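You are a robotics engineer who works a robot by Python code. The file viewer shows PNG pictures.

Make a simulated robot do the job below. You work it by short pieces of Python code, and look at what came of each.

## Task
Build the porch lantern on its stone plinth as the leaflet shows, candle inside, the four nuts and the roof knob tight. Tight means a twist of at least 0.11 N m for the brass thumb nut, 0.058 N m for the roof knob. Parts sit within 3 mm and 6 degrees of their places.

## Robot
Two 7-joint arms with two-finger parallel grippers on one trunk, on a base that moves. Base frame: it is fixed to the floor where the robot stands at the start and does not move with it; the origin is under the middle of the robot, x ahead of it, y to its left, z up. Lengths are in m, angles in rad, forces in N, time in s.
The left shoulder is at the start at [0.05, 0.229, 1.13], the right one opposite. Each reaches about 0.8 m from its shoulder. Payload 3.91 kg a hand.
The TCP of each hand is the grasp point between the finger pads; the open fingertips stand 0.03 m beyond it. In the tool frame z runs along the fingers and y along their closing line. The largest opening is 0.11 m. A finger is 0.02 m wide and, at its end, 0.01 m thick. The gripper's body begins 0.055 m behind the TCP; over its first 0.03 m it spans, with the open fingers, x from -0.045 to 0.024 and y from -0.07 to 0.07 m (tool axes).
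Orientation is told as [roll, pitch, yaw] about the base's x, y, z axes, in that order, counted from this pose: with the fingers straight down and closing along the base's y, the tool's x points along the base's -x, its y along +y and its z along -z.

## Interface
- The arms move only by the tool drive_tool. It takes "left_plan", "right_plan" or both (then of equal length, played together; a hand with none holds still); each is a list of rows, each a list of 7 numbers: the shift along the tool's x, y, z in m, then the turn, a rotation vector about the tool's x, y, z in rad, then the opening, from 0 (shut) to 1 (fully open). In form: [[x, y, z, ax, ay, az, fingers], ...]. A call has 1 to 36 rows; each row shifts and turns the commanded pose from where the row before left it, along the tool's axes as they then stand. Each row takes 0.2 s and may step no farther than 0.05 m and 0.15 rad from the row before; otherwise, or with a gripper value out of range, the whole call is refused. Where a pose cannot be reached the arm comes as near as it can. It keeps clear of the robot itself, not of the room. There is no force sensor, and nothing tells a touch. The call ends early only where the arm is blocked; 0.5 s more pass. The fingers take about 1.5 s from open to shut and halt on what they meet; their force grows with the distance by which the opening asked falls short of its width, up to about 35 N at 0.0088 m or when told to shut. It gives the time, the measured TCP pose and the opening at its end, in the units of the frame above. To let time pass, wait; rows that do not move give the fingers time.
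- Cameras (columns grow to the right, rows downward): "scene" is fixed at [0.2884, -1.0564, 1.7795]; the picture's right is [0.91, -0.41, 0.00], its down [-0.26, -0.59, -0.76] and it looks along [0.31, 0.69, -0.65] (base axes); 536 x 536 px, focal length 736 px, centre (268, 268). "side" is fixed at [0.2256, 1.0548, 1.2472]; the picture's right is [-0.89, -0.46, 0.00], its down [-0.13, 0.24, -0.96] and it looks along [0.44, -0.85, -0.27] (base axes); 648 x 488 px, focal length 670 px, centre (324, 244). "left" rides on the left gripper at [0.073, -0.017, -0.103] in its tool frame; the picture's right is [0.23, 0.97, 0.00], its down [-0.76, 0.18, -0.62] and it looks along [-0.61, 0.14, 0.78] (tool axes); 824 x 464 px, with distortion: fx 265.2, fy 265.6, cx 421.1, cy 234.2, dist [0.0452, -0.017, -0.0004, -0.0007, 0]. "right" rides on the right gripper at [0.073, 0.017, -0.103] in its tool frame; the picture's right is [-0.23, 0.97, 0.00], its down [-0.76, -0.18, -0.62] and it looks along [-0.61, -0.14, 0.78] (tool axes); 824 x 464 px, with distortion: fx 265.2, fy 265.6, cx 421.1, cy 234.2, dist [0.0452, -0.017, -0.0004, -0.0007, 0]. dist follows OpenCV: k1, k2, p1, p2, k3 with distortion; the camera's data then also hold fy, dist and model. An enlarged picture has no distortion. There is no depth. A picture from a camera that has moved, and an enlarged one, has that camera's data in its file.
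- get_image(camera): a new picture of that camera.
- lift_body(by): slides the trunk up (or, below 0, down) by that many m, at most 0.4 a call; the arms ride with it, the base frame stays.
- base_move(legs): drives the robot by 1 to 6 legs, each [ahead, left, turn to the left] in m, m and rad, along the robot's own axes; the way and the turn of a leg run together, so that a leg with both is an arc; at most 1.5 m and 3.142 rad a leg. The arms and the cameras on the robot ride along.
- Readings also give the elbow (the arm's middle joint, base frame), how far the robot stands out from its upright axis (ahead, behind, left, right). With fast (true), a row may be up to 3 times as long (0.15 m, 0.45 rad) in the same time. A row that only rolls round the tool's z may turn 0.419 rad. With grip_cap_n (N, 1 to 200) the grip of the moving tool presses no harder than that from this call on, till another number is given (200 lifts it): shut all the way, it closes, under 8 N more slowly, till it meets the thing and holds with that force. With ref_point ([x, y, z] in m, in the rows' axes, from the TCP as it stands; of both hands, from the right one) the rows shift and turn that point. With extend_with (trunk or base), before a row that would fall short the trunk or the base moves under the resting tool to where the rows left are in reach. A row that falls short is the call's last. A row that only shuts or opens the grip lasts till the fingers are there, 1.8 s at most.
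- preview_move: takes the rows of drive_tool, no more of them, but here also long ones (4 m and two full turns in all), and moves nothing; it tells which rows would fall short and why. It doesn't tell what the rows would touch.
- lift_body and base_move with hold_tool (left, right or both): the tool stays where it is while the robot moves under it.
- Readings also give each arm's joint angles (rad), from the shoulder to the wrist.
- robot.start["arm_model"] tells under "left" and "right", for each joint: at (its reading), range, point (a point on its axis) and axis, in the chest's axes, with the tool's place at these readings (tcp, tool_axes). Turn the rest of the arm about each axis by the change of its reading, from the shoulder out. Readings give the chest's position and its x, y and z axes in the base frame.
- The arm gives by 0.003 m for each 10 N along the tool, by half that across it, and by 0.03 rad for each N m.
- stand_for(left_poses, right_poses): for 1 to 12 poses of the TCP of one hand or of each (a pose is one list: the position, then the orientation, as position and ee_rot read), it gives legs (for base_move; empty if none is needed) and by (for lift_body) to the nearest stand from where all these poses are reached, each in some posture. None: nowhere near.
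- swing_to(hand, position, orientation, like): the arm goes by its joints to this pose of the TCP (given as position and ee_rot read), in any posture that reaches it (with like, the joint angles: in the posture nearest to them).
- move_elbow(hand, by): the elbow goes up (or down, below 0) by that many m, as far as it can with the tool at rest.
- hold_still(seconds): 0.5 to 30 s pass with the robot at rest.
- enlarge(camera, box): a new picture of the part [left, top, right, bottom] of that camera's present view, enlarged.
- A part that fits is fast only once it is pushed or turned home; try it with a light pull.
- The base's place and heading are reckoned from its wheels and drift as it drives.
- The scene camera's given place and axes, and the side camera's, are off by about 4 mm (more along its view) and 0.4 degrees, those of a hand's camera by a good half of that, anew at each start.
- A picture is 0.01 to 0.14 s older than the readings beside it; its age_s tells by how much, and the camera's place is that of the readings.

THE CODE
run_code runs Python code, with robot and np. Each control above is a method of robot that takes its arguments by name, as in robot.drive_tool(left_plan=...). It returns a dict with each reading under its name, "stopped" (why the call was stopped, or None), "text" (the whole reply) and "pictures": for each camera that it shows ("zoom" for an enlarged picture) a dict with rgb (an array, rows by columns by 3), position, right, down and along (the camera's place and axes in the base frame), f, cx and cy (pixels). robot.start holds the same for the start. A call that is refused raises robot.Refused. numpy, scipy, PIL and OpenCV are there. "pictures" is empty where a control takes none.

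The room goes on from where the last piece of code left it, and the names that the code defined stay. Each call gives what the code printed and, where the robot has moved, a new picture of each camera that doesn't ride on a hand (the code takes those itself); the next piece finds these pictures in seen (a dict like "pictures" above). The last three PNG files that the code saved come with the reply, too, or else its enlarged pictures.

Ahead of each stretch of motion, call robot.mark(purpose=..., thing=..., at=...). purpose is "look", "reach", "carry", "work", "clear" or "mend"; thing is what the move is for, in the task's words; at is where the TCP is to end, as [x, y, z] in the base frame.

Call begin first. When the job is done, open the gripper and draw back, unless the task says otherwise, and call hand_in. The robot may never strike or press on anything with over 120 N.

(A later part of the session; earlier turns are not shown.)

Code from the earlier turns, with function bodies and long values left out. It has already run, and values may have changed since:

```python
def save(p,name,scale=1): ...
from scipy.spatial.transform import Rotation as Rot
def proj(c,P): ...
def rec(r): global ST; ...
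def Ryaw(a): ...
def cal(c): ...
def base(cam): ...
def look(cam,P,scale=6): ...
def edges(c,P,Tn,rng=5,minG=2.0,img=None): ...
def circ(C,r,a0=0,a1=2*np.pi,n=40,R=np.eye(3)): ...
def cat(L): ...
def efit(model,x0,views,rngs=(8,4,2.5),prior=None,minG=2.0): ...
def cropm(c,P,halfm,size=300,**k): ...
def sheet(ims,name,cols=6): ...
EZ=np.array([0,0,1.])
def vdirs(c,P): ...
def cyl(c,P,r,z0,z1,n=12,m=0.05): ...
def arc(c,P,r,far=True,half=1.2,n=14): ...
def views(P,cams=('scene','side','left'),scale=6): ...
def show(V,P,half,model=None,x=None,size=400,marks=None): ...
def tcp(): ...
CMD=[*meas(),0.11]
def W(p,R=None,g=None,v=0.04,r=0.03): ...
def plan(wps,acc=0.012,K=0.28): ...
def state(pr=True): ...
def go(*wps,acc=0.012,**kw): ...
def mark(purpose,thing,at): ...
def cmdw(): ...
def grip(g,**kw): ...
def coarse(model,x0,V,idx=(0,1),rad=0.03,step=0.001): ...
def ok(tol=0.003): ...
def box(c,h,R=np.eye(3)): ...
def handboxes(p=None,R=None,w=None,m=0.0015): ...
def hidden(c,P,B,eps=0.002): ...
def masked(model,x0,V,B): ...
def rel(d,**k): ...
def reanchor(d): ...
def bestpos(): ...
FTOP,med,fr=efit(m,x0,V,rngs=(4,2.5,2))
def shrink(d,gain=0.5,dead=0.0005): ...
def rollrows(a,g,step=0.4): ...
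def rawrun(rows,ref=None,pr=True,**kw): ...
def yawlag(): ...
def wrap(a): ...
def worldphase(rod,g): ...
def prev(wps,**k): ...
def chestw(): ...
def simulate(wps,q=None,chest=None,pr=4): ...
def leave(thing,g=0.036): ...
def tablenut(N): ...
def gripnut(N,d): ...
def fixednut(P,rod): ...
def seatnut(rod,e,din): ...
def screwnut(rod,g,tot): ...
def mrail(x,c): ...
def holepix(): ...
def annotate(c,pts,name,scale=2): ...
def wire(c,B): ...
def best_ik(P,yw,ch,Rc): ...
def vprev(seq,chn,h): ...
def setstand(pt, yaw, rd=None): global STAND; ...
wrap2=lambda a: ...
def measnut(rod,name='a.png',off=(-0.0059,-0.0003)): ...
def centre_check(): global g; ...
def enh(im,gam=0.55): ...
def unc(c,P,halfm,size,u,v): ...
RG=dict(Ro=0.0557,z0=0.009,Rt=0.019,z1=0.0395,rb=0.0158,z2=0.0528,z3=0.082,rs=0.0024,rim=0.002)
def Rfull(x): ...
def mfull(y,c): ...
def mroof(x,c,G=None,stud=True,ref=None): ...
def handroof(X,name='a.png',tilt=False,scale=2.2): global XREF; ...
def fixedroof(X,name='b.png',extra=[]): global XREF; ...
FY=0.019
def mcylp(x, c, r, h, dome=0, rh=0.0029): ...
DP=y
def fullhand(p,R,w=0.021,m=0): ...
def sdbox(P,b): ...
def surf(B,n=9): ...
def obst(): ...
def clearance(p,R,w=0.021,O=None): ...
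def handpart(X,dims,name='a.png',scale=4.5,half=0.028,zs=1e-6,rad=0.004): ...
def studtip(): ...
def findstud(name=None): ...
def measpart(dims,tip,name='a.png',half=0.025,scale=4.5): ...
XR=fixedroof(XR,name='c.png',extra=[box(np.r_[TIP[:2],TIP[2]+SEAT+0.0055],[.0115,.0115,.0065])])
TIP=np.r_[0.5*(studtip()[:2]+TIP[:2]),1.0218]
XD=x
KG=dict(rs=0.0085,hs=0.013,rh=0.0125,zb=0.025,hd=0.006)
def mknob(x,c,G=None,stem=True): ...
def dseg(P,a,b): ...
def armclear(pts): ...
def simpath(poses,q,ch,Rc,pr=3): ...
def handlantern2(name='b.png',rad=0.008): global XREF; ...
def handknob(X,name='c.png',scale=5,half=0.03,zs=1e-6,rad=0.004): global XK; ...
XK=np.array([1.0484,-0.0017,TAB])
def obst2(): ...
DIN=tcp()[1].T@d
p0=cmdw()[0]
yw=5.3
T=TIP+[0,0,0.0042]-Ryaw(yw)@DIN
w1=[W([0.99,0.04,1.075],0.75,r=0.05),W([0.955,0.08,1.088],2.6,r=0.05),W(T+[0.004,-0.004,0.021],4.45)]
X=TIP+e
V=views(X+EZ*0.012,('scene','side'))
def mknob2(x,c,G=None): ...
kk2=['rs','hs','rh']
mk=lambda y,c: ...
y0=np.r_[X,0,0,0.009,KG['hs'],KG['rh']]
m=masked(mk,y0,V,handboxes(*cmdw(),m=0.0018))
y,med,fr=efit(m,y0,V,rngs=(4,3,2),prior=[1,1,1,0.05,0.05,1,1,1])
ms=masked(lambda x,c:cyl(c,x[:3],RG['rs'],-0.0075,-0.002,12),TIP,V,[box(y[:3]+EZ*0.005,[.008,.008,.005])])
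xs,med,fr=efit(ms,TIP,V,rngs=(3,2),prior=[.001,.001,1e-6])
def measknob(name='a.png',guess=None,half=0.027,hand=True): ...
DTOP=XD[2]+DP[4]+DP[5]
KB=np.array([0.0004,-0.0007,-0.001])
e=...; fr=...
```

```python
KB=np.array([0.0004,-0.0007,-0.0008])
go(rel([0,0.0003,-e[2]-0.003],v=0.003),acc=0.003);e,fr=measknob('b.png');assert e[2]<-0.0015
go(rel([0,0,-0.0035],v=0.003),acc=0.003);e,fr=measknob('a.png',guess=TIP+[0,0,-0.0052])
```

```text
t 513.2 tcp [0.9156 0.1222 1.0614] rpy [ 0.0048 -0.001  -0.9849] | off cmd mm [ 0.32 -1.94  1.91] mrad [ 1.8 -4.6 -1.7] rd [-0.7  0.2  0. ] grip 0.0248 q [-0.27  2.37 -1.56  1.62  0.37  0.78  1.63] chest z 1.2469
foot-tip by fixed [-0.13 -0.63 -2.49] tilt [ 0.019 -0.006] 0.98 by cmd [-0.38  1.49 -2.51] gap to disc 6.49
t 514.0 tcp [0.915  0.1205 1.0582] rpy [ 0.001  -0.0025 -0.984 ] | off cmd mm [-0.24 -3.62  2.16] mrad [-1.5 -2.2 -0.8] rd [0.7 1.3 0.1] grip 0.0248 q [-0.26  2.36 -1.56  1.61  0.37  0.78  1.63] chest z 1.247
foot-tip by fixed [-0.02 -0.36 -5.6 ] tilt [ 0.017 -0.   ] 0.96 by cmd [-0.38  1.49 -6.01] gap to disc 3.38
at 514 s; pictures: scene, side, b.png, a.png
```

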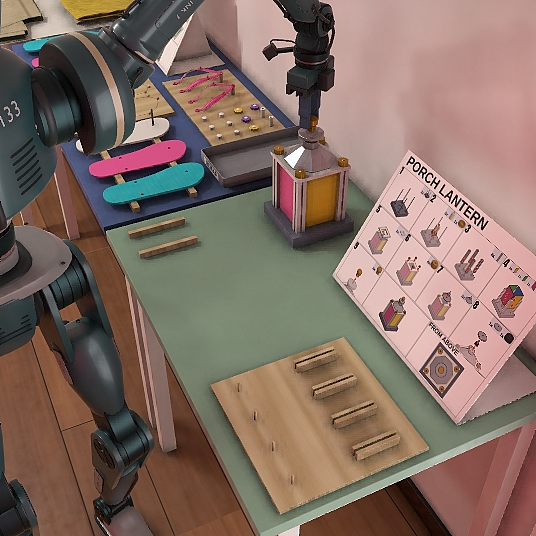

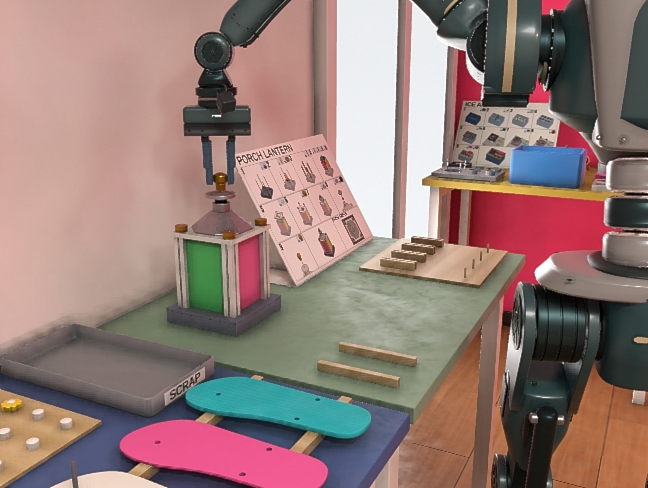

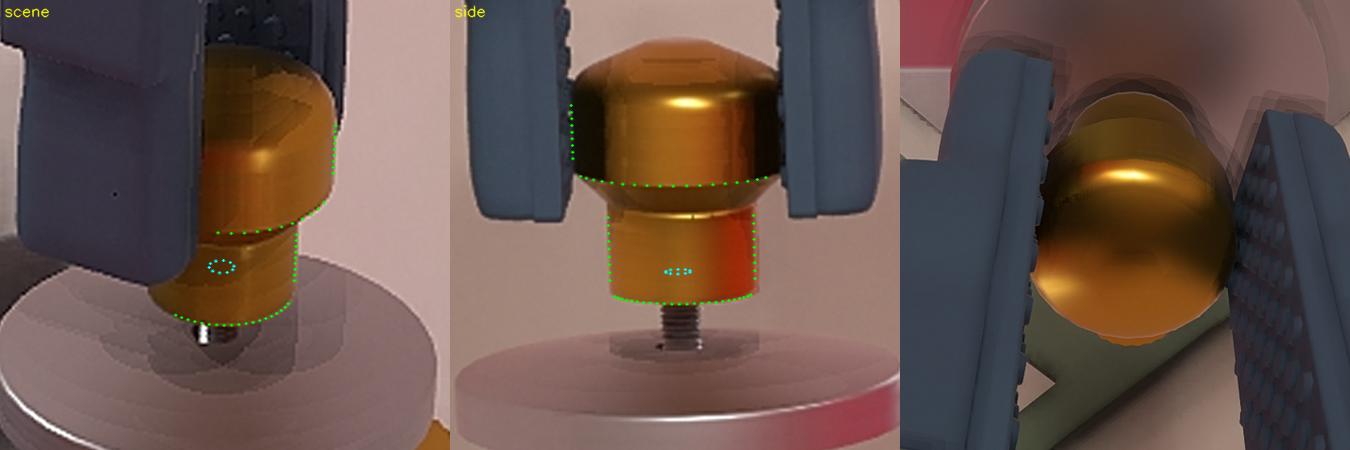

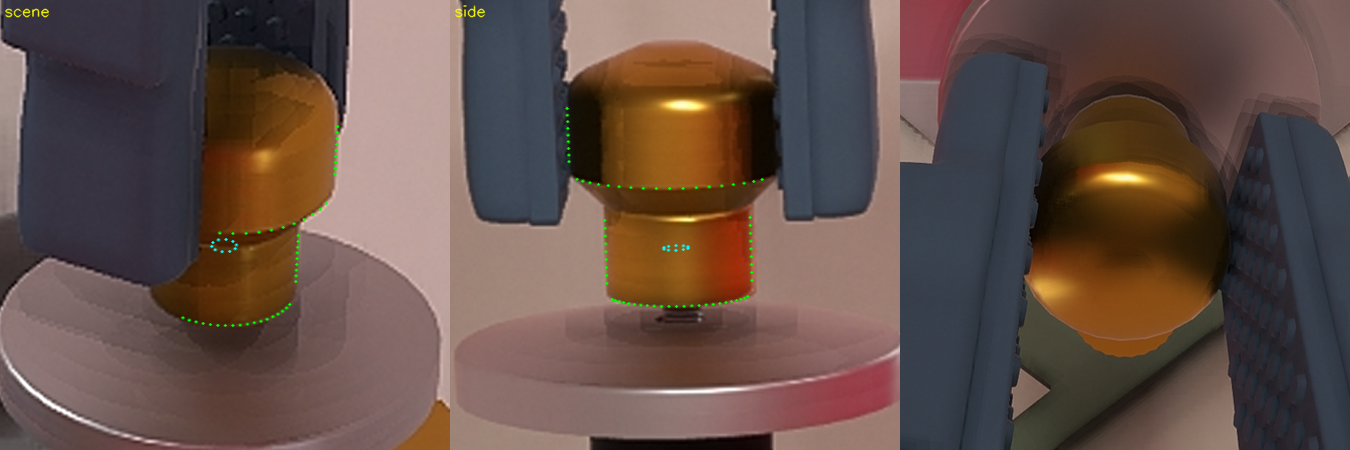

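```python
go(rel([0,0,-0.0016],v=0.003),acc=0.003);e,fr=measknob('b.png',guess=TIP+[0,0,-0.0057]);g=e[2]+TIP[2]-DTOP
print(ST["left joints allow a turn about the tool's z of"])
assert 0.002<g<0.0038
mark('work','roof knob',cmdw()[0]);a=5.2
rows=rollrows(a,0.0,0.3)
for r_ in rows: r_[2]=0.0004/len(rows)
rawrun(rows,ref=[DIN[0],DIN[1]*0.7,0.035]);e,fr=measknob('a.png',guess=TIP+[0,0,e[2]-0.0006]);g1=e[2]+TIP[2]-DTOP;tot=a
def roofcheck(name=None):
    x=fixedroof(XR,name=name,extra=[box(np.r_[TIP[:2],1.012],[.027,.027,.02])]);print('roof off',((x[:3]-FTOP[:3])*1000).round(2),'turn deg',round(np.degrees(x[3]-FY),2));return x
x=roofcheck()
```

```text
t 514.5 tcp [0.9153 0.1208 1.0578] rpy [ 0.0019 -0.0031 -0.9839] | off cmd mm [ 0.09 -3.31  3.41] mrad [-1.5 -3.3 -0.7] rd [0.6 1.4 0. ] grip 0.0248 q [-0.26  2.36 -1.56  1.61  0.37  0.78  1.63] chest z 1.247
foot-tip by fixed [ 0.31 -0.07 -5.95] tilt [0.011 0.001] 0.97 by cmd [-0.38  1.49 -7.61] gap to disc 3.03
[ 5.585 -1.745]
t 518.7 tcp [0.9133 0.1171 1.0555] rpy [-0.0054  0.0005  0.0946] | off cmd mm [ 0.56 -2.28  1.53] mrad [-5.4 -0.  -5.4] rd [-0.7  0.3  2. ] grip 0.0248 q [ 0.91  2.35 -1.56  1.63 -1.09  1.1  -2.58] chest z 1.2476
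foot-tip by fixed [-0.13  0.57 -6.38] tilt [ 0.01  -0.016] 0.99 by cmd [-0.3   1.45 -8.01] gap to disc 2.6
fixed roof [ 0.9182  0.1182  0.9398  0.0164  0.0007 -0.0034] 0.27 0.88
roof off [-0.38 -0.09 -6.89] turn deg -0.15
at 519 s; pictures: scene, side, b.png, a.png
```

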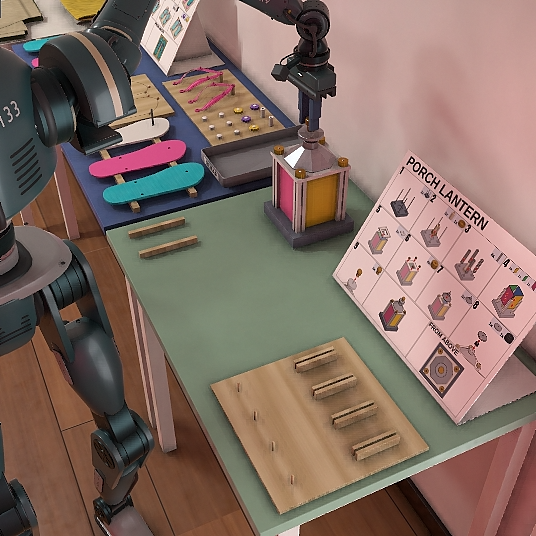

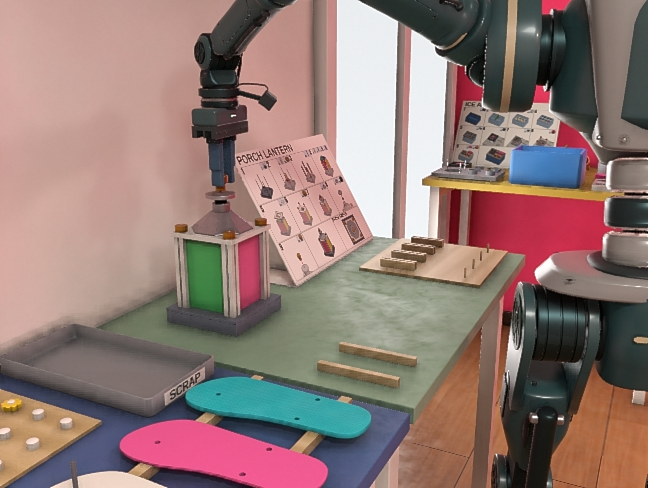

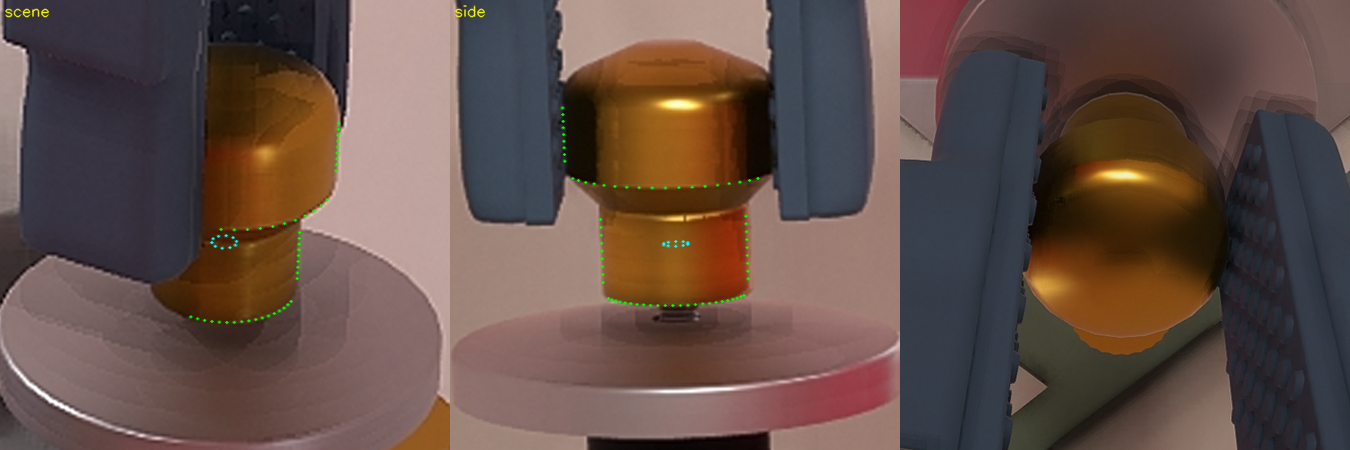

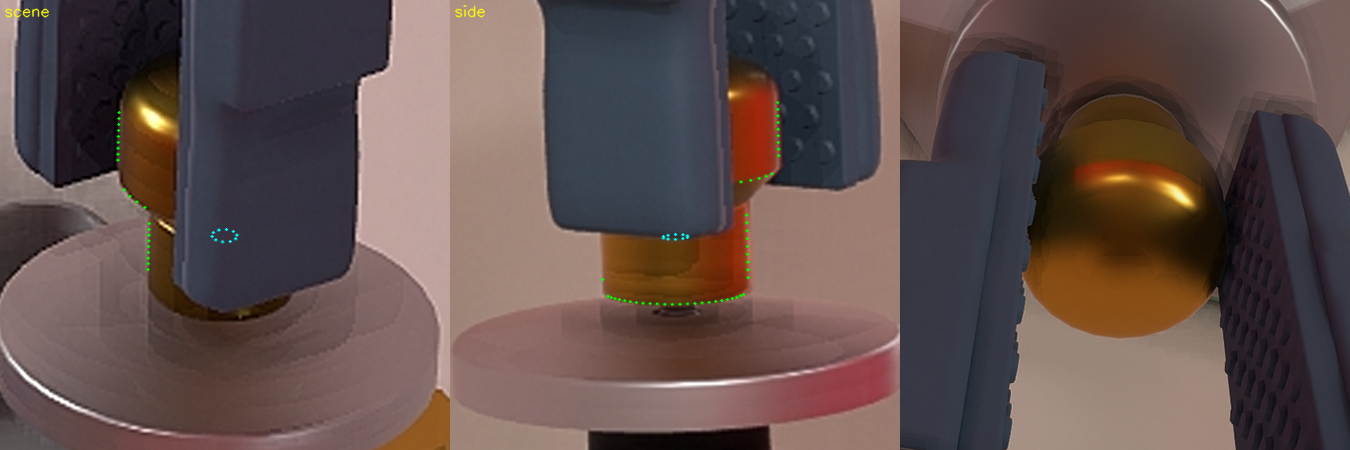

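```python
gk=0.036;go_=gk/0.11;S_=5.9
def zrows(rows,dz):
    for r_ in rows: r_[2]+=dz/len(rows)
    return rows
rawrun([[0,0,-0.0008,0,0,0,0],[0,0,0,0,0,0,go_],[DIN[0]*0.5,0,-0.0003,0,0,-0.03,go_],[DIN[0]*0.5,0,-0.0003,0,0,-0.1,go_]]+rollrows(-(S_-0.13),gk))
e,fr=measknob('a.png',guess=TIP+[0,0,e[2]]);g=e[2]+TIP[2]-DTOP
d,fr,im=handknob(TIP+e,'b.png',rad=0.003);x=roofcheck();print(ST["left joints allow a turn about the tool's z of"])
```

```text
t 523.8 tcp [0.9172 0.1197 1.0568] rpy [ 0.0017  0.0032 -0.2827] | off cmd mm [-0.72 -0.22  1.35] mrad [2.6 2.6 0.5] rd [ 1.5 -2.  -2.6] grip 0.0358 q [-0.45  2.36 -1.54  1.6   0.59  0.84  2.19] chest z 1.2494
foot-tip by fixed [ 0.    0.35 -6.29] tilt [ 0.004 -0.023] 0.98 by cmd [ 4.59  0.08 -6.61] gap to disc 2.69
knob from tool [ -0.14  -0.97 -39.92] in tool [-0.26 -1.04 39.92] at [0.9178 0.1184 1.0155] 0.76 0.64
fixed roof [ 0.9182  0.1182  0.9398  0.0168  0.0005 -0.0037] 0.26 0.89
roof off [-0.37 -0.08 -6.9 ] turn deg -0.12
[ 6.283 -1.047]
at 524 s; pictures: scene, side, a.png, b.png
```

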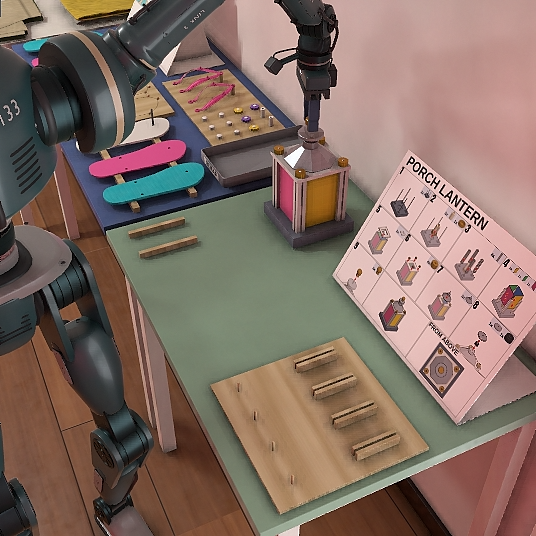

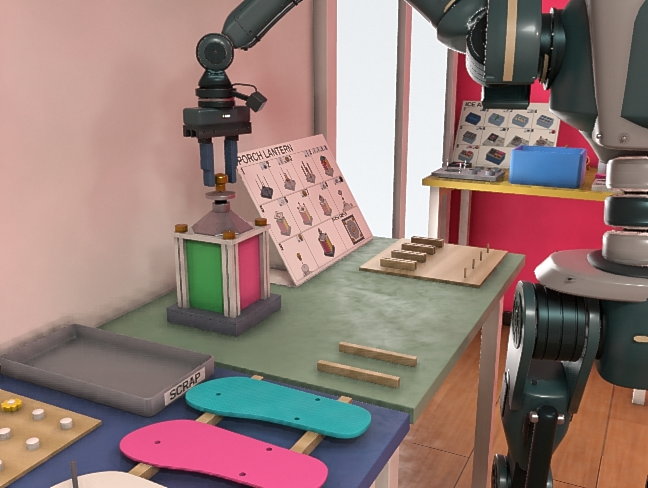

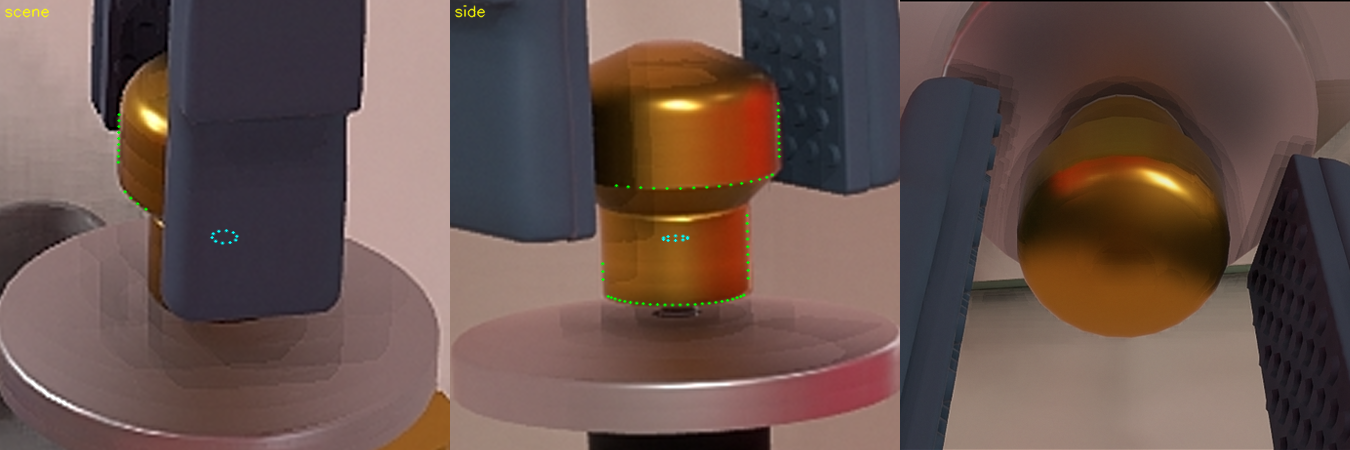

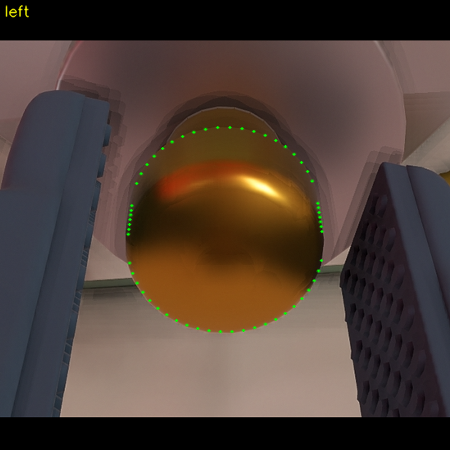

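```python
def kstroke(a,F=15,step=0.4,sh=(0,0),follow=0.00055):
    rows=zrows(rollrows(a,0.0,step),follow*a/5.9);rows[0][2]+=0.0004;rows[1][2]+=0.0004;rows[0][0]+=sh[0];rows[0][1]+=sh[1]
    rawrun([[0,0,0,0,0,0,0]]+rows,grip_cap_n=F)
def krewind(a): rawrun([[0,0,0,0,0,0,go_]]+zrows(rollrows(-a,gk),-0.0008))
GAPS=[(tot,g)]
for i in range(2):
    t_=tcp()[1].T@d-[0,-0.0003,0];assert np.linalg.norm(t_[:2])<0.002
    kstroke(S_,sh=shrink(t_[:2]));tot+=S_;print('lag',yawlag());x=roofcheck()
    krewind(S_);e,fr=measknob('a.png',guess=TIP+[0,0,e[2]-0.0006]);g=e[2]+TIP[2]-DTOP;GAPS.append((tot,g));d,fr,im=handknob(TIP+e,None,rad=0.003)
print(GAPS)
```

```text
t 528.3 tcp [0.9189 0.1191 1.0556] rpy [-0.0047  0.0014  0.0968] | off cmd mm [ 0.9  -0.43  1.53] mrad [-4.8  0.9 -3.2] rd [ 0.2 -0.5 -1.1] grip 0.0246 q [ 0.92  2.34 -1.57  1.6  -1.1   1.11 -2.59] chest z 1.2494
lag [-3.2 -4.2]
fixed roof [ 0.9182  0.1188  0.94    0.0179 -0.0034 -0.0027] 0.27 0.87
roof off [-0.42  0.54 -6.69] turn deg -0.06
t 532.3 tcp [0.9181 0.1179 1.057 ] rpy [ 0.0028 -0.0053 -0.2835] | off cmd mm [ 0.16 -1.64  2.15] mrad [ 1.2 -5.9 -0.4] rd [-0.9  0.4  0.7] grip 0.0357 q [-0.43  2.36 -1.54  1.61  0.58  0.82  2.2 ] chest z 1.2497
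foot-tip by fixed [-0.02  0.99 -7.19] tilt [ 0.012 -0.02 ] 0.95 by cmd [ 4.61 -0.31 -7.16] gap to disc 1.79
knob from tool [  0.25  -0.71 -41.51] in tool [-0.21 -0.73 41.51] at [0.9181 0.1182 1.0146] 0.43 0.78
t 536.8 tcp [0.9179 0.1199 1.0562] rpy [0.0002 0.002  0.0904] | off cmd mm [-0.07  0.59  2.72] mrad [ 0.   2.  -9.6] rd [ 0.6 -1.4 -0.1] grip 0.0248 q [ 0.94  2.34 -1.56  1.6  -1.12  1.13 -2.58] chest z 1.248
lag [ -9.6 -10.2]
fixed roof [ 0.9182  0.1188  0.9398  0.0174  0.0004 -0.004 ] 0.27 0.89
roof off [-0.46  0.52 -6.9 ] turn deg -0.09
t 540.9 tcp [0.918  0.1175 1.058 ] rpy [-0.0062 -0.0001 -0.2817] | off cmd mm [-0.04 -1.84  3.66] mrad [-6.   1.6  1.5] rd [-0.4  1.5 -1.2] grip 0.0357 q [-0.42  2.36 -1.54  1.61  0.56  0.83  2.2 ] chest z 1.2505
foot-tip by fixed [-0.06  0.93 -7.85] tilt [ 0.004 -0.022] 0.95 by cmd [ 4.66 -0.54 -7.71] gap to disc 1.13
knob from tool [ -0.39  -0.16 -41.88] in tool [ 0.34 -0.01 41.88] at [0.9175 0.1186 1.0139] 0.35 0.87
[(5.2, np.float64(0.0026868237836188413)), (11.100000000000001, np.float64(0.0017882612481627813)), (17.0, np.float64(0.0011283110237716443))]
at 541 s; pictures: scene, side, a.png
```

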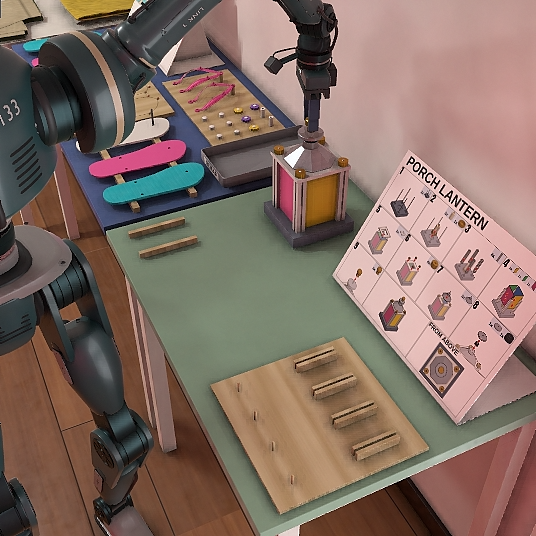

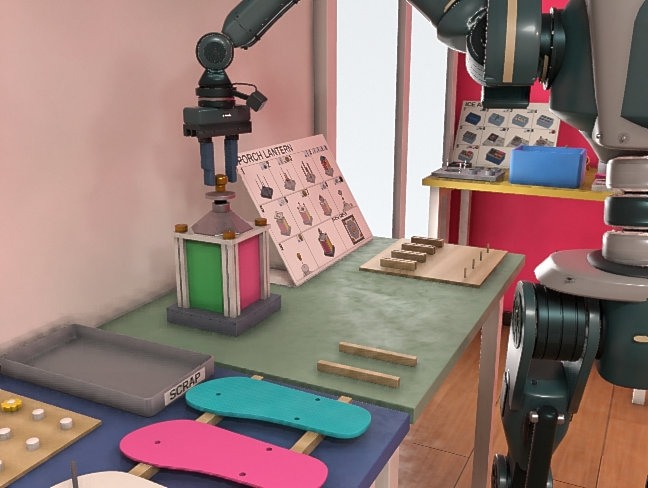

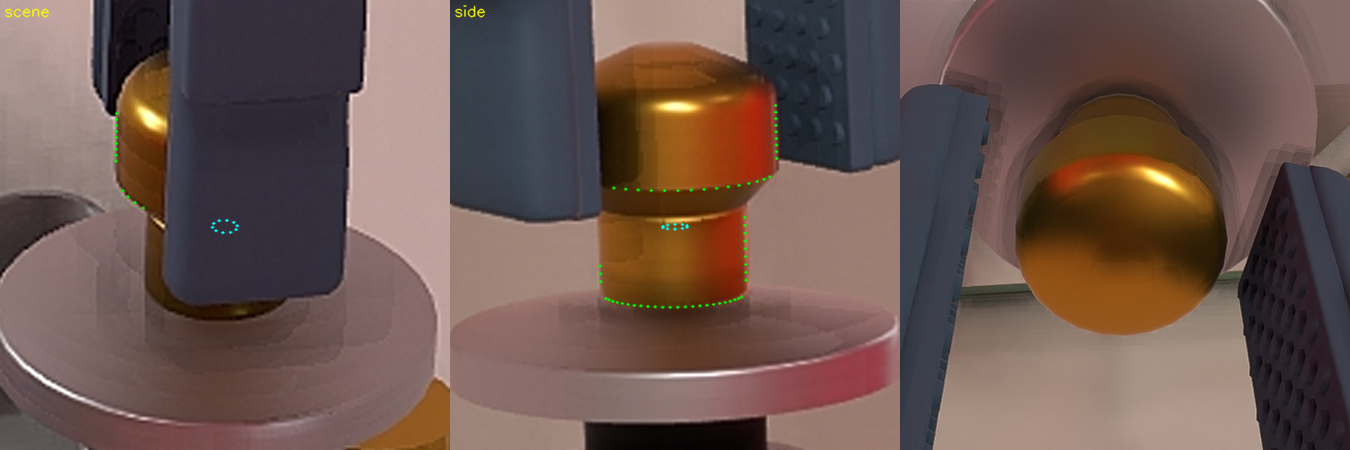

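```python
t_=tcp()[1].T@d-[0,-0.0003,0];assert np.linalg.norm(t_[:2])<0.002
kstroke(S_,sh=shrink(t_[:2]),follow=0.00075);tot+=S_;print('lag',yawlag());x=roofcheck()
rawrun([[0,0,0,0,0,0,go_]]+rollrows(-S_,gk));e,fr=measknob('a.png',guess=TIP+[0,0,e[2]-0.0007]);g=e[2]+TIP[2]-DTOP;GAPS.append((tot,g));d,fr,im=handknob(TIP+e,None,rad=0.003)
print(GAPS,'free lag',yawlag())
```

```text
t 545.5 tcp [0.9181 0.1191 1.0561] rpy [ 0.0026 -0.0003  0.0911] | off cmd mm [ 0.19 -0.48  3.38] mrad [ 2.6 -0.1 -8.9] rd [-1.5 -1.3  0.3] grip 0.0248 q [ 0.94  2.34 -1.56  1.61 -1.12  1.13 -2.58] chest z 1.2485
lag [-8.9 -7.2]
fixed roof [ 0.9182  0.1188  0.9398  0.0174  0.0003 -0.0032] 0.25 0.88
roof off [-0.45  0.51 -6.88] turn deg -0.09
t 549.5 tcp [0.9175 0.1178 1.0568] rpy [ 0.0018 -0.0036 -0.2811] | off cmd mm [-0.37 -1.74  4.  ] mrad [ 0.7 -3.9  2.1] rd [0.1 1.3 0.3] grip 0.0355 q [-0.41  2.36 -1.54  1.61  0.55  0.82  2.22] chest z 1.2482
foot-tip by fixed [ 0.02  0.89 -8.59] tilt [ 0.003 -0.026] 0.96 by cmd [ 4.53 -0.35 -9.26] gap to disc 0.39
knob from tool [ -0.86  -0.59 -41.62] in tool [ 0.82 -0.88 41.61] at [0.9169 0.1184 1.0132] 0.76 0.65
[(5.2, np.float64(0.0026868237836188413)), (11.100000000000001, np.float64(0.0017882612481627813)), (17.0, np.float64(0.0011283110237716443)), (22.9, np.float64(0.0003874373315810864))] free lag [2.1 3. ]
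at 549 s; pictures: scene, side, a.png
```

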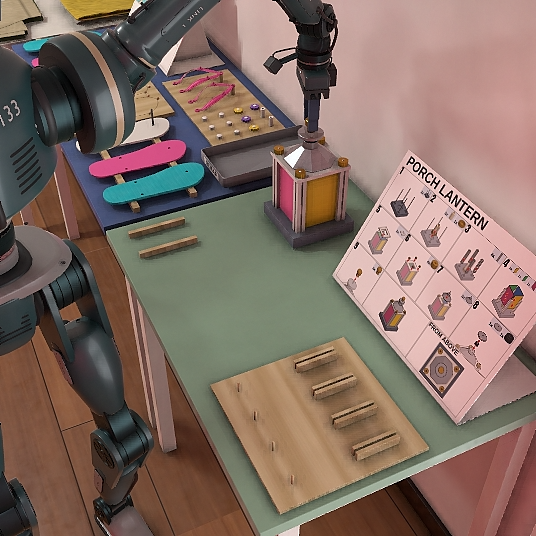

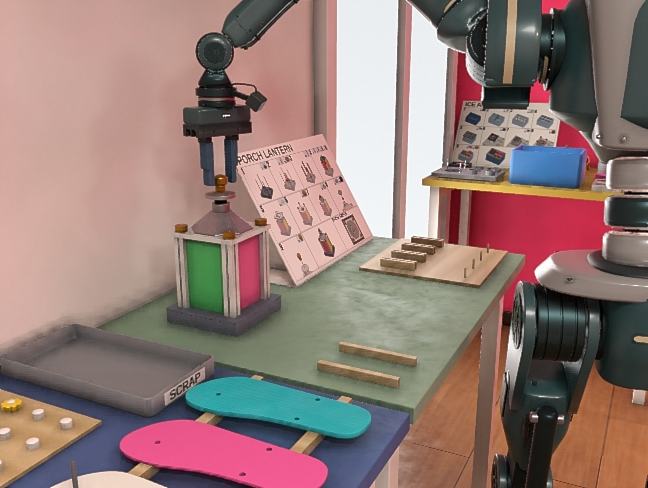

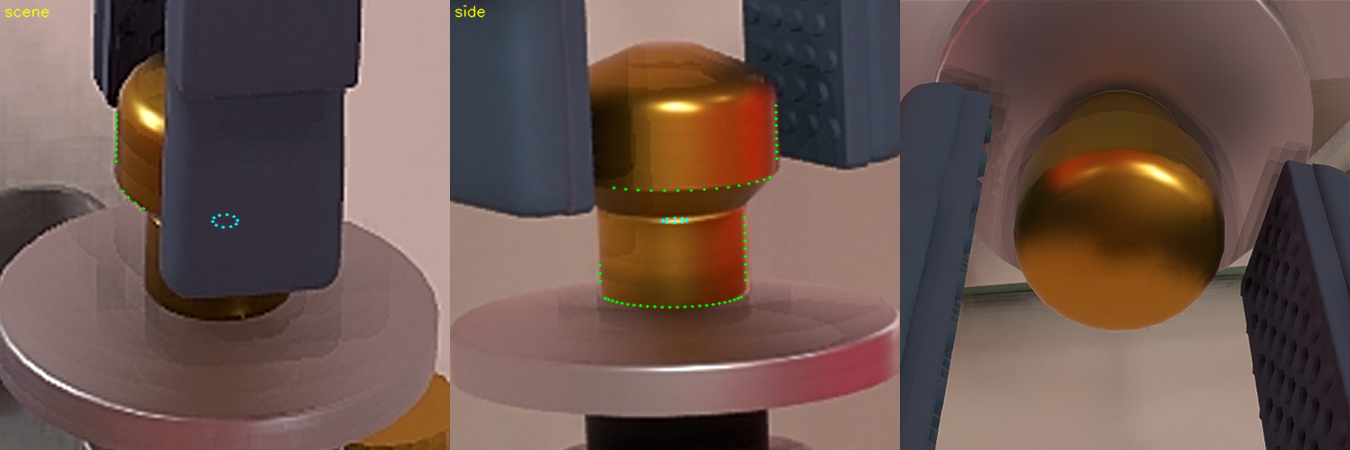

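```python
reanchor([0,0,0.0035]);d,fr,im=handknob(TIP+e,None,rad=0.003);t_=tcp()[1].T@d-[0,-0.0003,0];assert np.linalg.norm(t_[:2])<0.002
kstroke(5.6,F=18,step=0.3,sh=shrink(t_[:2]),follow=0.0009);tot+=5.6;print('lag',yawlag());x=roofcheck('b.png')
e,fr=measknob('a.png',guess=np.r_[x[:2],TIP[2]+e[2]-0.0004]);g=e[2]+TIP[2]-DTOP;GAPS.append((tot,g));print(GAPS)
```

```text
knob from tool [  0.16  -0.68 -43.37] in tool [-0.19 -0.69 43.37] at [0.9179 0.1183 1.0132] 1.06 0.48
t 554.5 tcp [0.9189 0.1185 1.0554] rpy [-0.0042  0.0012  0.3965] | off cmd mm [ 0.95 -0.77  0.81] mrad [-4.4 -0.5 -3.5] rd [-1.1 -0.9  0.3] grip 0.0252 q [ 0.9   2.34 -1.56  1.6  -1.09  1.1  -2.29] chest z 1.2481
lag [-3.5 -1.2]
fixed roof [ 0.9188  0.1182  0.9401 -0.0013 -0.003  -0.0074] 0.26 0.84
roof off [ 0.17 -0.06 -6.58] turn deg -1.16
foot-tip by fixed [ 0.08  0.85 -8.84] tilt [ 0.023 -0.024] 0.92 by cmd [ 4.55  2.93 -7.41] gap to disc 0.14
[(5.2, np.float64(0.0026868237836188413)), (11.100000000000001, np.float64(0.0017882612481627813)), (17.0, np.float64(0.0011283110237716443)), (22.9, np.float64(0.0003874373315810864)), (28.5, np.float64(0.0001412593177376742))]
at 555 s; pictures: scene, side, b.png, a.png
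```

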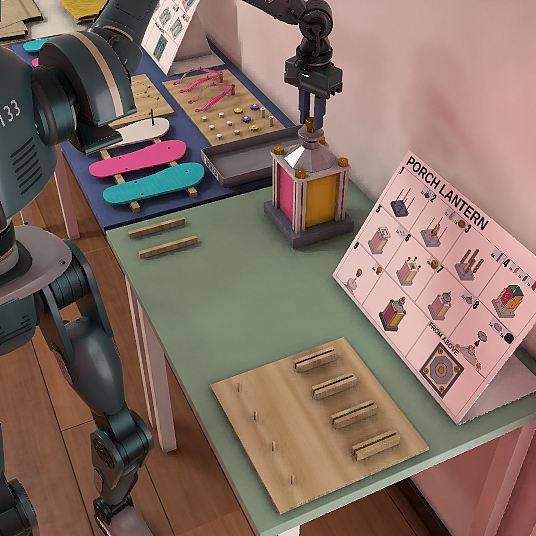

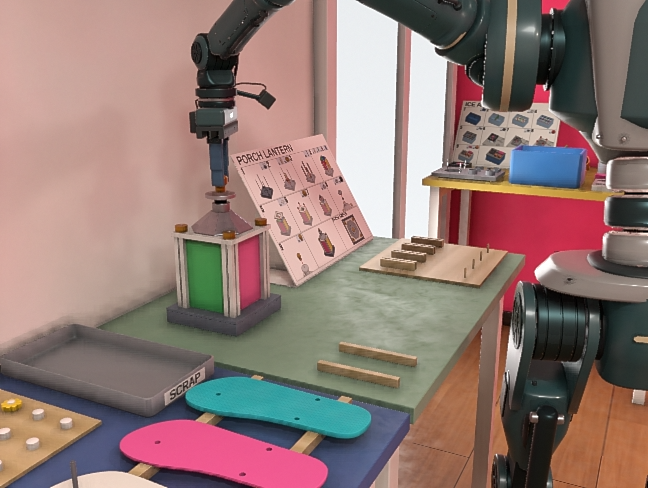

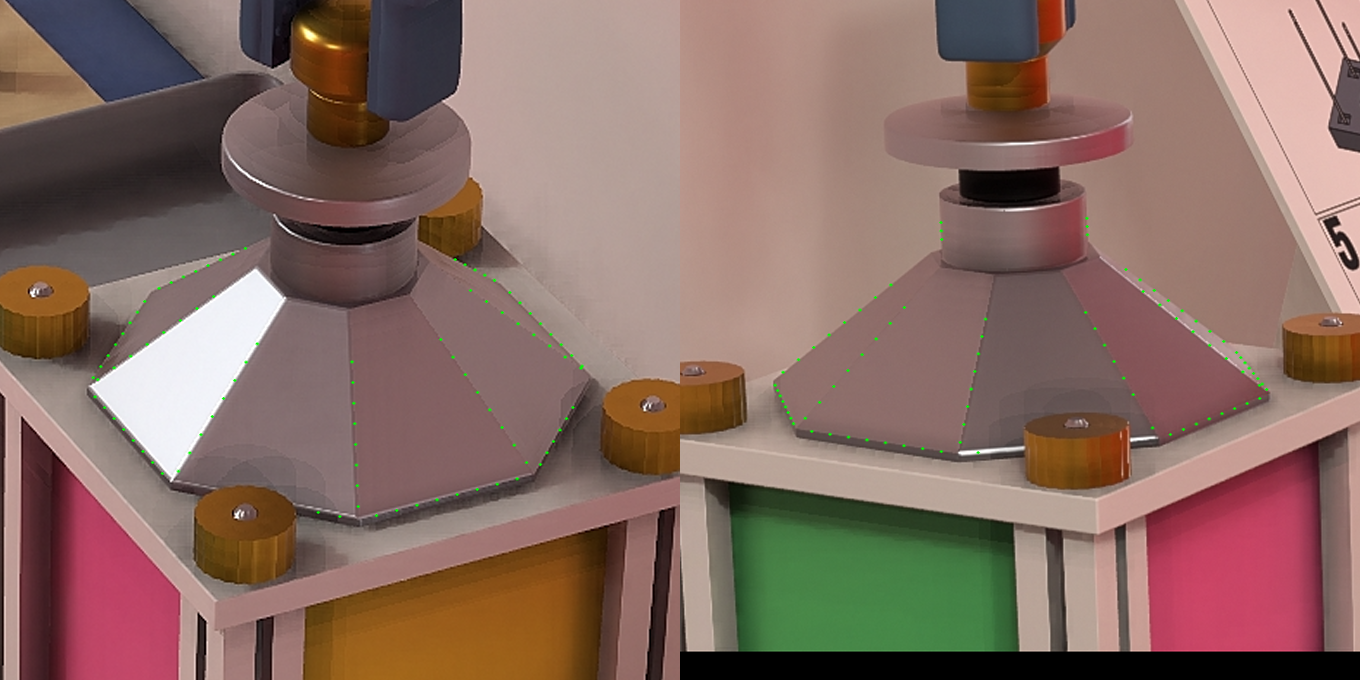

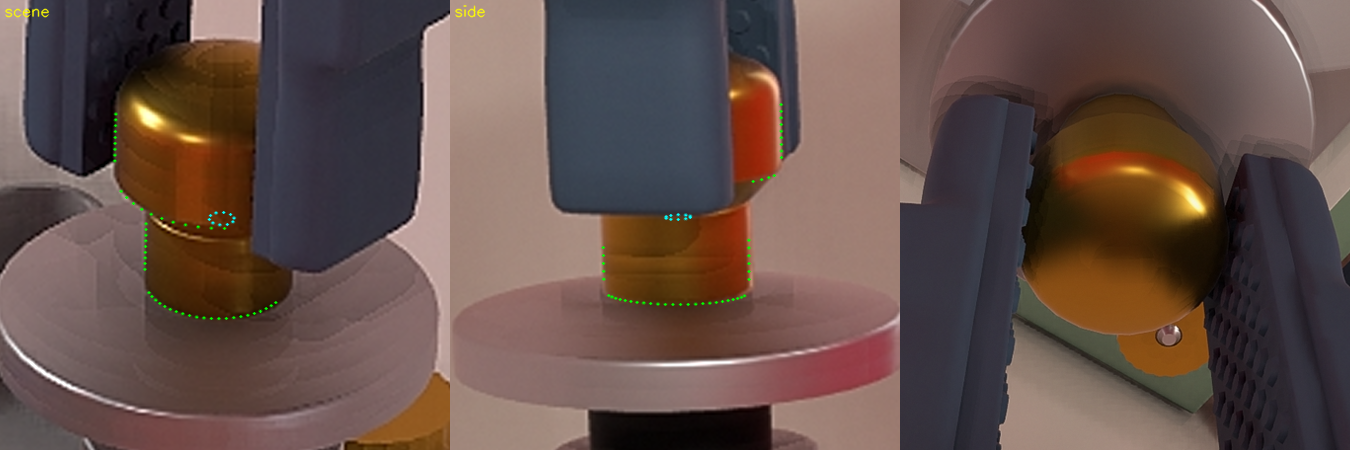

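```python
def knobphase(N=None,pr=True):
    global XK
    X=TIP+e;d,fr,im=handknob(X,None,rad=0.003);p,R=tcp();x=p+d;c=cal(look('left',x+EZ*0.02,6));XK=x.copy()
    out=[];n=720
    # far silhouette (upper shoulder) and the head's lower rim on the near side
    dv,s=vdirs(c,x);a0=np.arctan2(dv[1],dv[0]);A=[];O=[];Gi=[]
    for gi,(zc,r,ac,hw) in enumerate([(0.0247,0.0126,a0,1.25),(KG['hs'],0.0127,a0+np.pi,1.0),(0.0,0.0088,a0+np.pi,0.8)]):
        Pp,T_=circ(x+EZ*zc,r,ac-hw,ac+hw,240);ang=np.arctan2(Pp[:,1]-x[1],Pp[:,0]-x[0])
        ee,nn,okk=edges(c,Pp,T_,rng=7);okk&=~hidden(c,Pp,handboxes(m=0.001));off=((ee-proj(c,Pp))*nn).sum(1)*np.sign(((proj(c,Pp)-proj(c,x+EZ*zc))*nn).sum(1))
        t=np.linspace(-1,1,240);w=okk.copy()
        for _ in range(4):
            co=np.polyfit(t[w],off[w],4);res=off-np.polyval(co,t);w=okk&(abs(res)<max(1.2,0))
        out.append((ang,res,w))
    def amp(k,gi):
        ang,res,w=out[gi];A=np.stack([np.cos(k*ang),np.sin(k*ang)],1)[w];s=np.linalg.lstsq(A,res[w],rcond=None)[0];return np.hypot(*s),np.arctan2(s[1],s[0])
    if N is None:
        for gi in range(3): print(gi,out[gi][2].sum(),[(k,round(amp(k,gi)[0],2)) for k in(16,18,20,22,24,26,28,30,32,36,40,48)])
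    sheet([cropm(c,x+EZ*0.02,0.018,800)],'a.png')
    return None if N is None else [(round(amp(N,gi)[0],2),round(amp(N,gi)[1]/N,4)) for gi in range(3)]
knobphase()
```

```text
knob from tool [ -0.32  -0.4  -42.13] in tool [ 0.4  -0.07 42.13] at [0.9178 0.1183 1.013 ] 0.86 0.55
0 230 [(16, np.float64(0.07)), (18, np.float64(0.09)), (20, np.float64(0.1)), (22, np.float64(0.02)), (24, np.float64(0.26)), (26, np.float64(0.23)), (28, np.float64(0.05)), (30, np.float64(0.07)), (32, np.float64(0.07)), (36, np.float64(0.07)), (40, np.float64(0.04)), (48, np.float64(0.08))]
1 228 [(16, np.float64(0.08)), (18, np.float64(0.11)), (20, np.float64(0.07)), (22, np.float64(0.32)), (24, np.float64(0.49)), (26, np.float64(0.13)), (28, np.float64(0.16)), (30, np.float64(0.04)), (32, np.float64(0.09)), (36, np.float64(0.02)), (40, np.float64(0.02)), (48, np.float64(0.13))]
2 225 [(16, np.float64(0.26)), (18, np.float64(0.17)), (20, np.float64(0.09)), (22, np.float64(0.27)), (24, np.float64(0.29)), (26, np.float64(0.16)), (28, np.float64(0.02)), (30, np.float64(0.02)), (32, np.float64(0.05)), (36, np.float64(0.05)), (40, np.float64(0.03)), (48, np.float64(0.1))]
at 555 s; pictures: a.png
```

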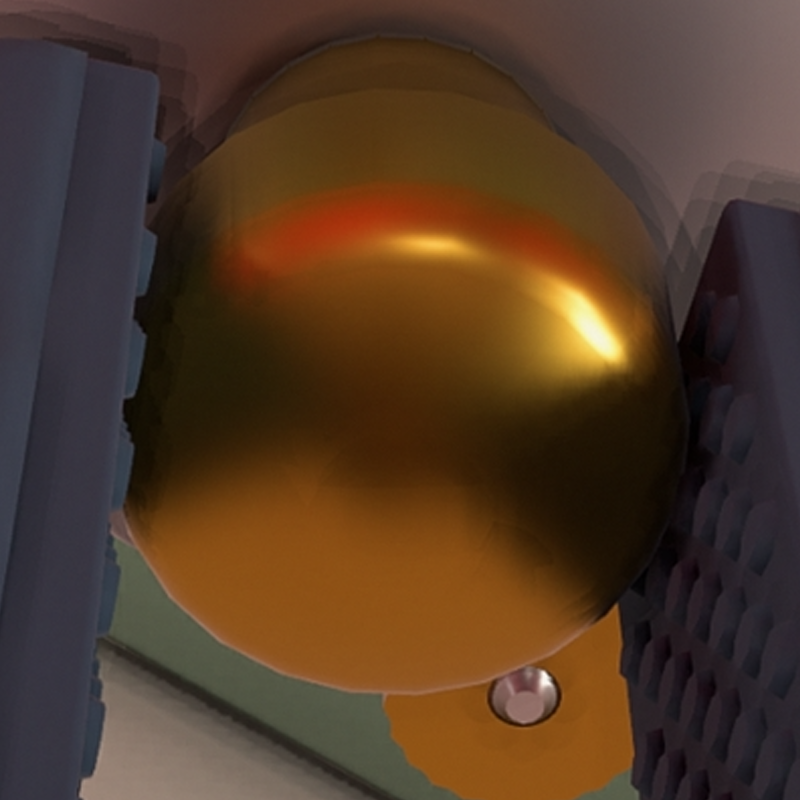

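```python
ph1=knobphase(24);print(ph1)
rawrun(rollrows(0.393,0.0,0.12));print('lag',yawlag());ph2=knobphase(24);print(ph2,'knob turned',[round(wrap(a[1]-b[1]),3) for a,b in zip(ph1,ph2)])
x=roofcheck();e,fr=measknob('b.png',guess=np.r_[x[:2],TIP[2]+e[2]])
```

```text
knob from tool [ -0.32  -0.4  -42.13] in tool [ 0.4  -0.07 42.13] at [0.9178 0.1183 1.013 ] 0.87 0.57
[(np.float64(0.28), np.float64(-0.0908)), (np.float64(0.48), np.float64(-0.0739)), (np.float64(0.29), np.float64(-0.0615))]
t 555.8 tcp [0.9174 0.117  1.0567] rpy [-0.0027  0.0016  0.0119] | off cmd mm [-0.48 -2.3   2.1 ] mrad [-2.7  1.6  4.9] rd [-0.1  0.9  0.4] grip 0.0252 q [ 0.96  2.34 -1.56  1.61 -1.13  1.14 -2.66] chest z 1.2481
lag [4.9 5.8]
knob from tool [  0.84  -0.16 -42.8 ] in tool [-0.91 -0.05 42.8 ] at [0.9185 0.1182 1.013 ] 1.1 0.47
[(np.float64(0.28), np.float64(-0.0855)), (np.float64(0.42), np.float64(-0.071)), (np.float64(0.13), np.float64(-0.0771))] knob turned [np.float64(-0.005), np.float64(-0.003), np.float64(0.016)]
fixed roof [ 0.9188  0.1182  0.9399 -0.0013 -0.0013 -0.0034] 0.27 0.86
roof off [ 0.16 -0.06 -6.8 ] turn deg -1.17
foot-tip by fixed [ 0.38  0.77 -9.  ] tilt [ 0.03  -0.014] 0.92 by cmd [ 4.86  0.92 -7.41] gap to disc -0.02
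at 556 s; pictures: scene, side, a.png, b.png
```

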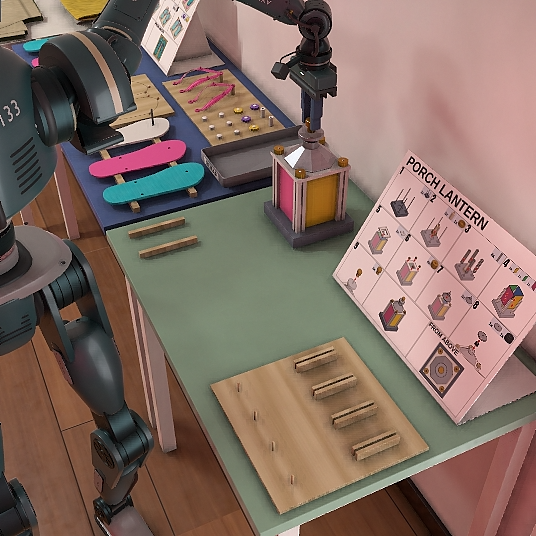

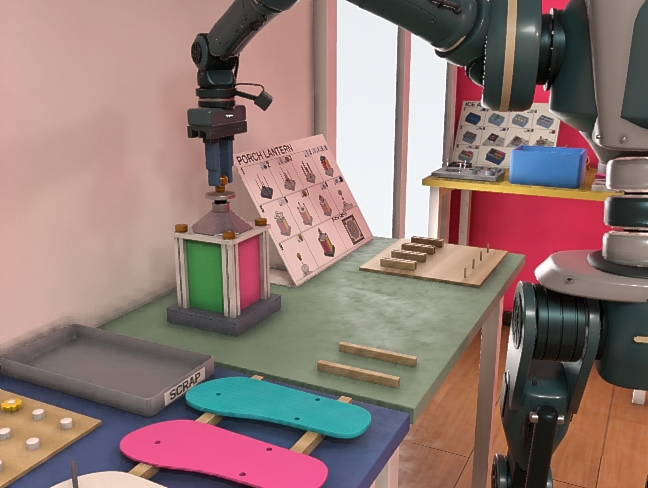

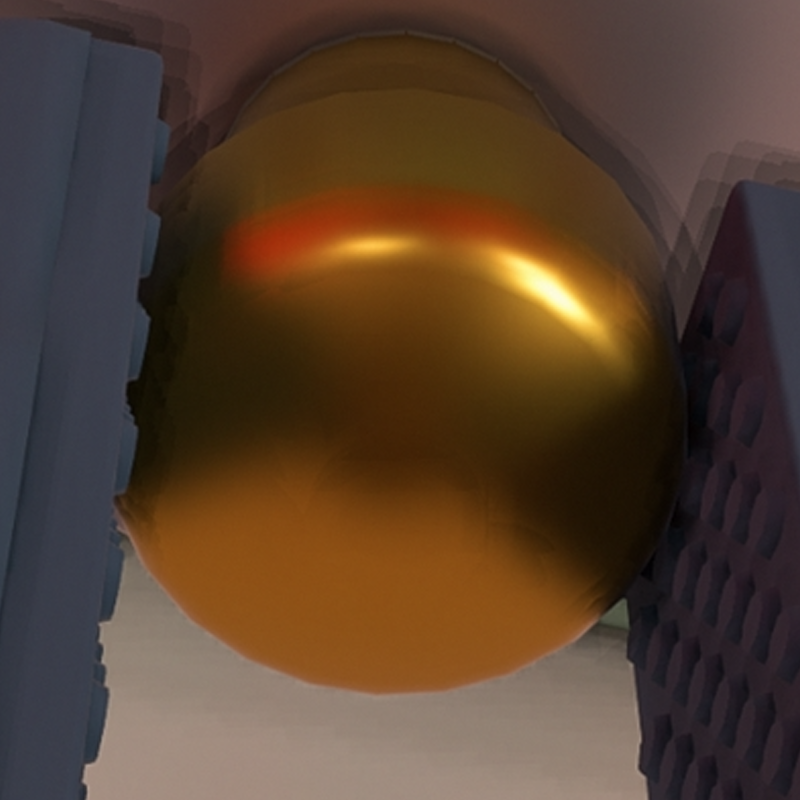

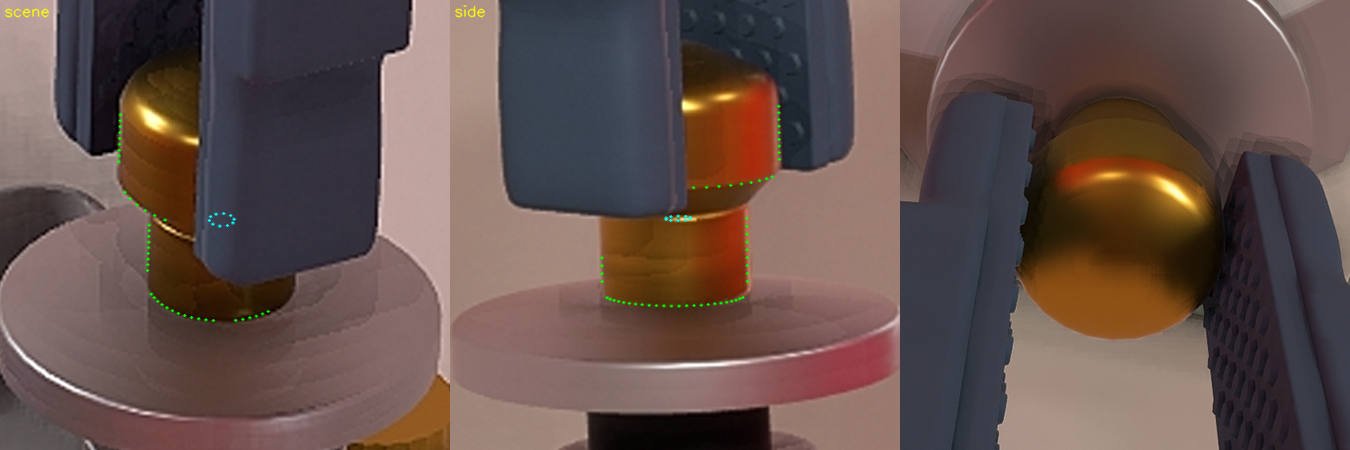

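```python
p0=cmdw()[0];PE=np.array([0.79,0.07,1.09]);mark('clear','roof knob',PE);grip(0.042)
wps=[W(p0+EZ*0.045,v=0.025,r=0.015),W(PE,0.3,0.08,v=0.035)]
print(prev(wps));go(*wps)
Pm=np.r_[FTOP[:2],0.915];V=views(Pm,('scene','side'),2.6);sheet([cropm(c,Pm,0.155,760) for c in V],'a.png');save(base('left'),'b.png',1.4)
```

```text
t 556.3 tcp [0.9172 0.1179 1.0561] rpy [-0.0029 -0.0005  0.0042] | off cmd mm [-0.77 -1.46  1.45] mrad [-2.9 -0.5 -2.8] rd [0.2 0.2 1.1] grip 0.0417 q [ 0.96  2.34 -1.56  1.61 -1.13  1.14 -2.67] chest z 1.2481
(9, 'every row is in reach')
t 559.0 tcp [0.7896 0.0695 1.0928] rpy [0.0009 0.0028 0.3008] | off cmd mm [-0.44 -0.49  2.79] mrad [0.  2.9 0.8] rd [ 0.5  0.4 -1.7] grip 0.0799 q [ 1.61  2.56 -1.46  2.18 -1.52  1.7  -1.92] chest z 1.2509
at 559 s; pictures: scene, side, a.png, b.png
```

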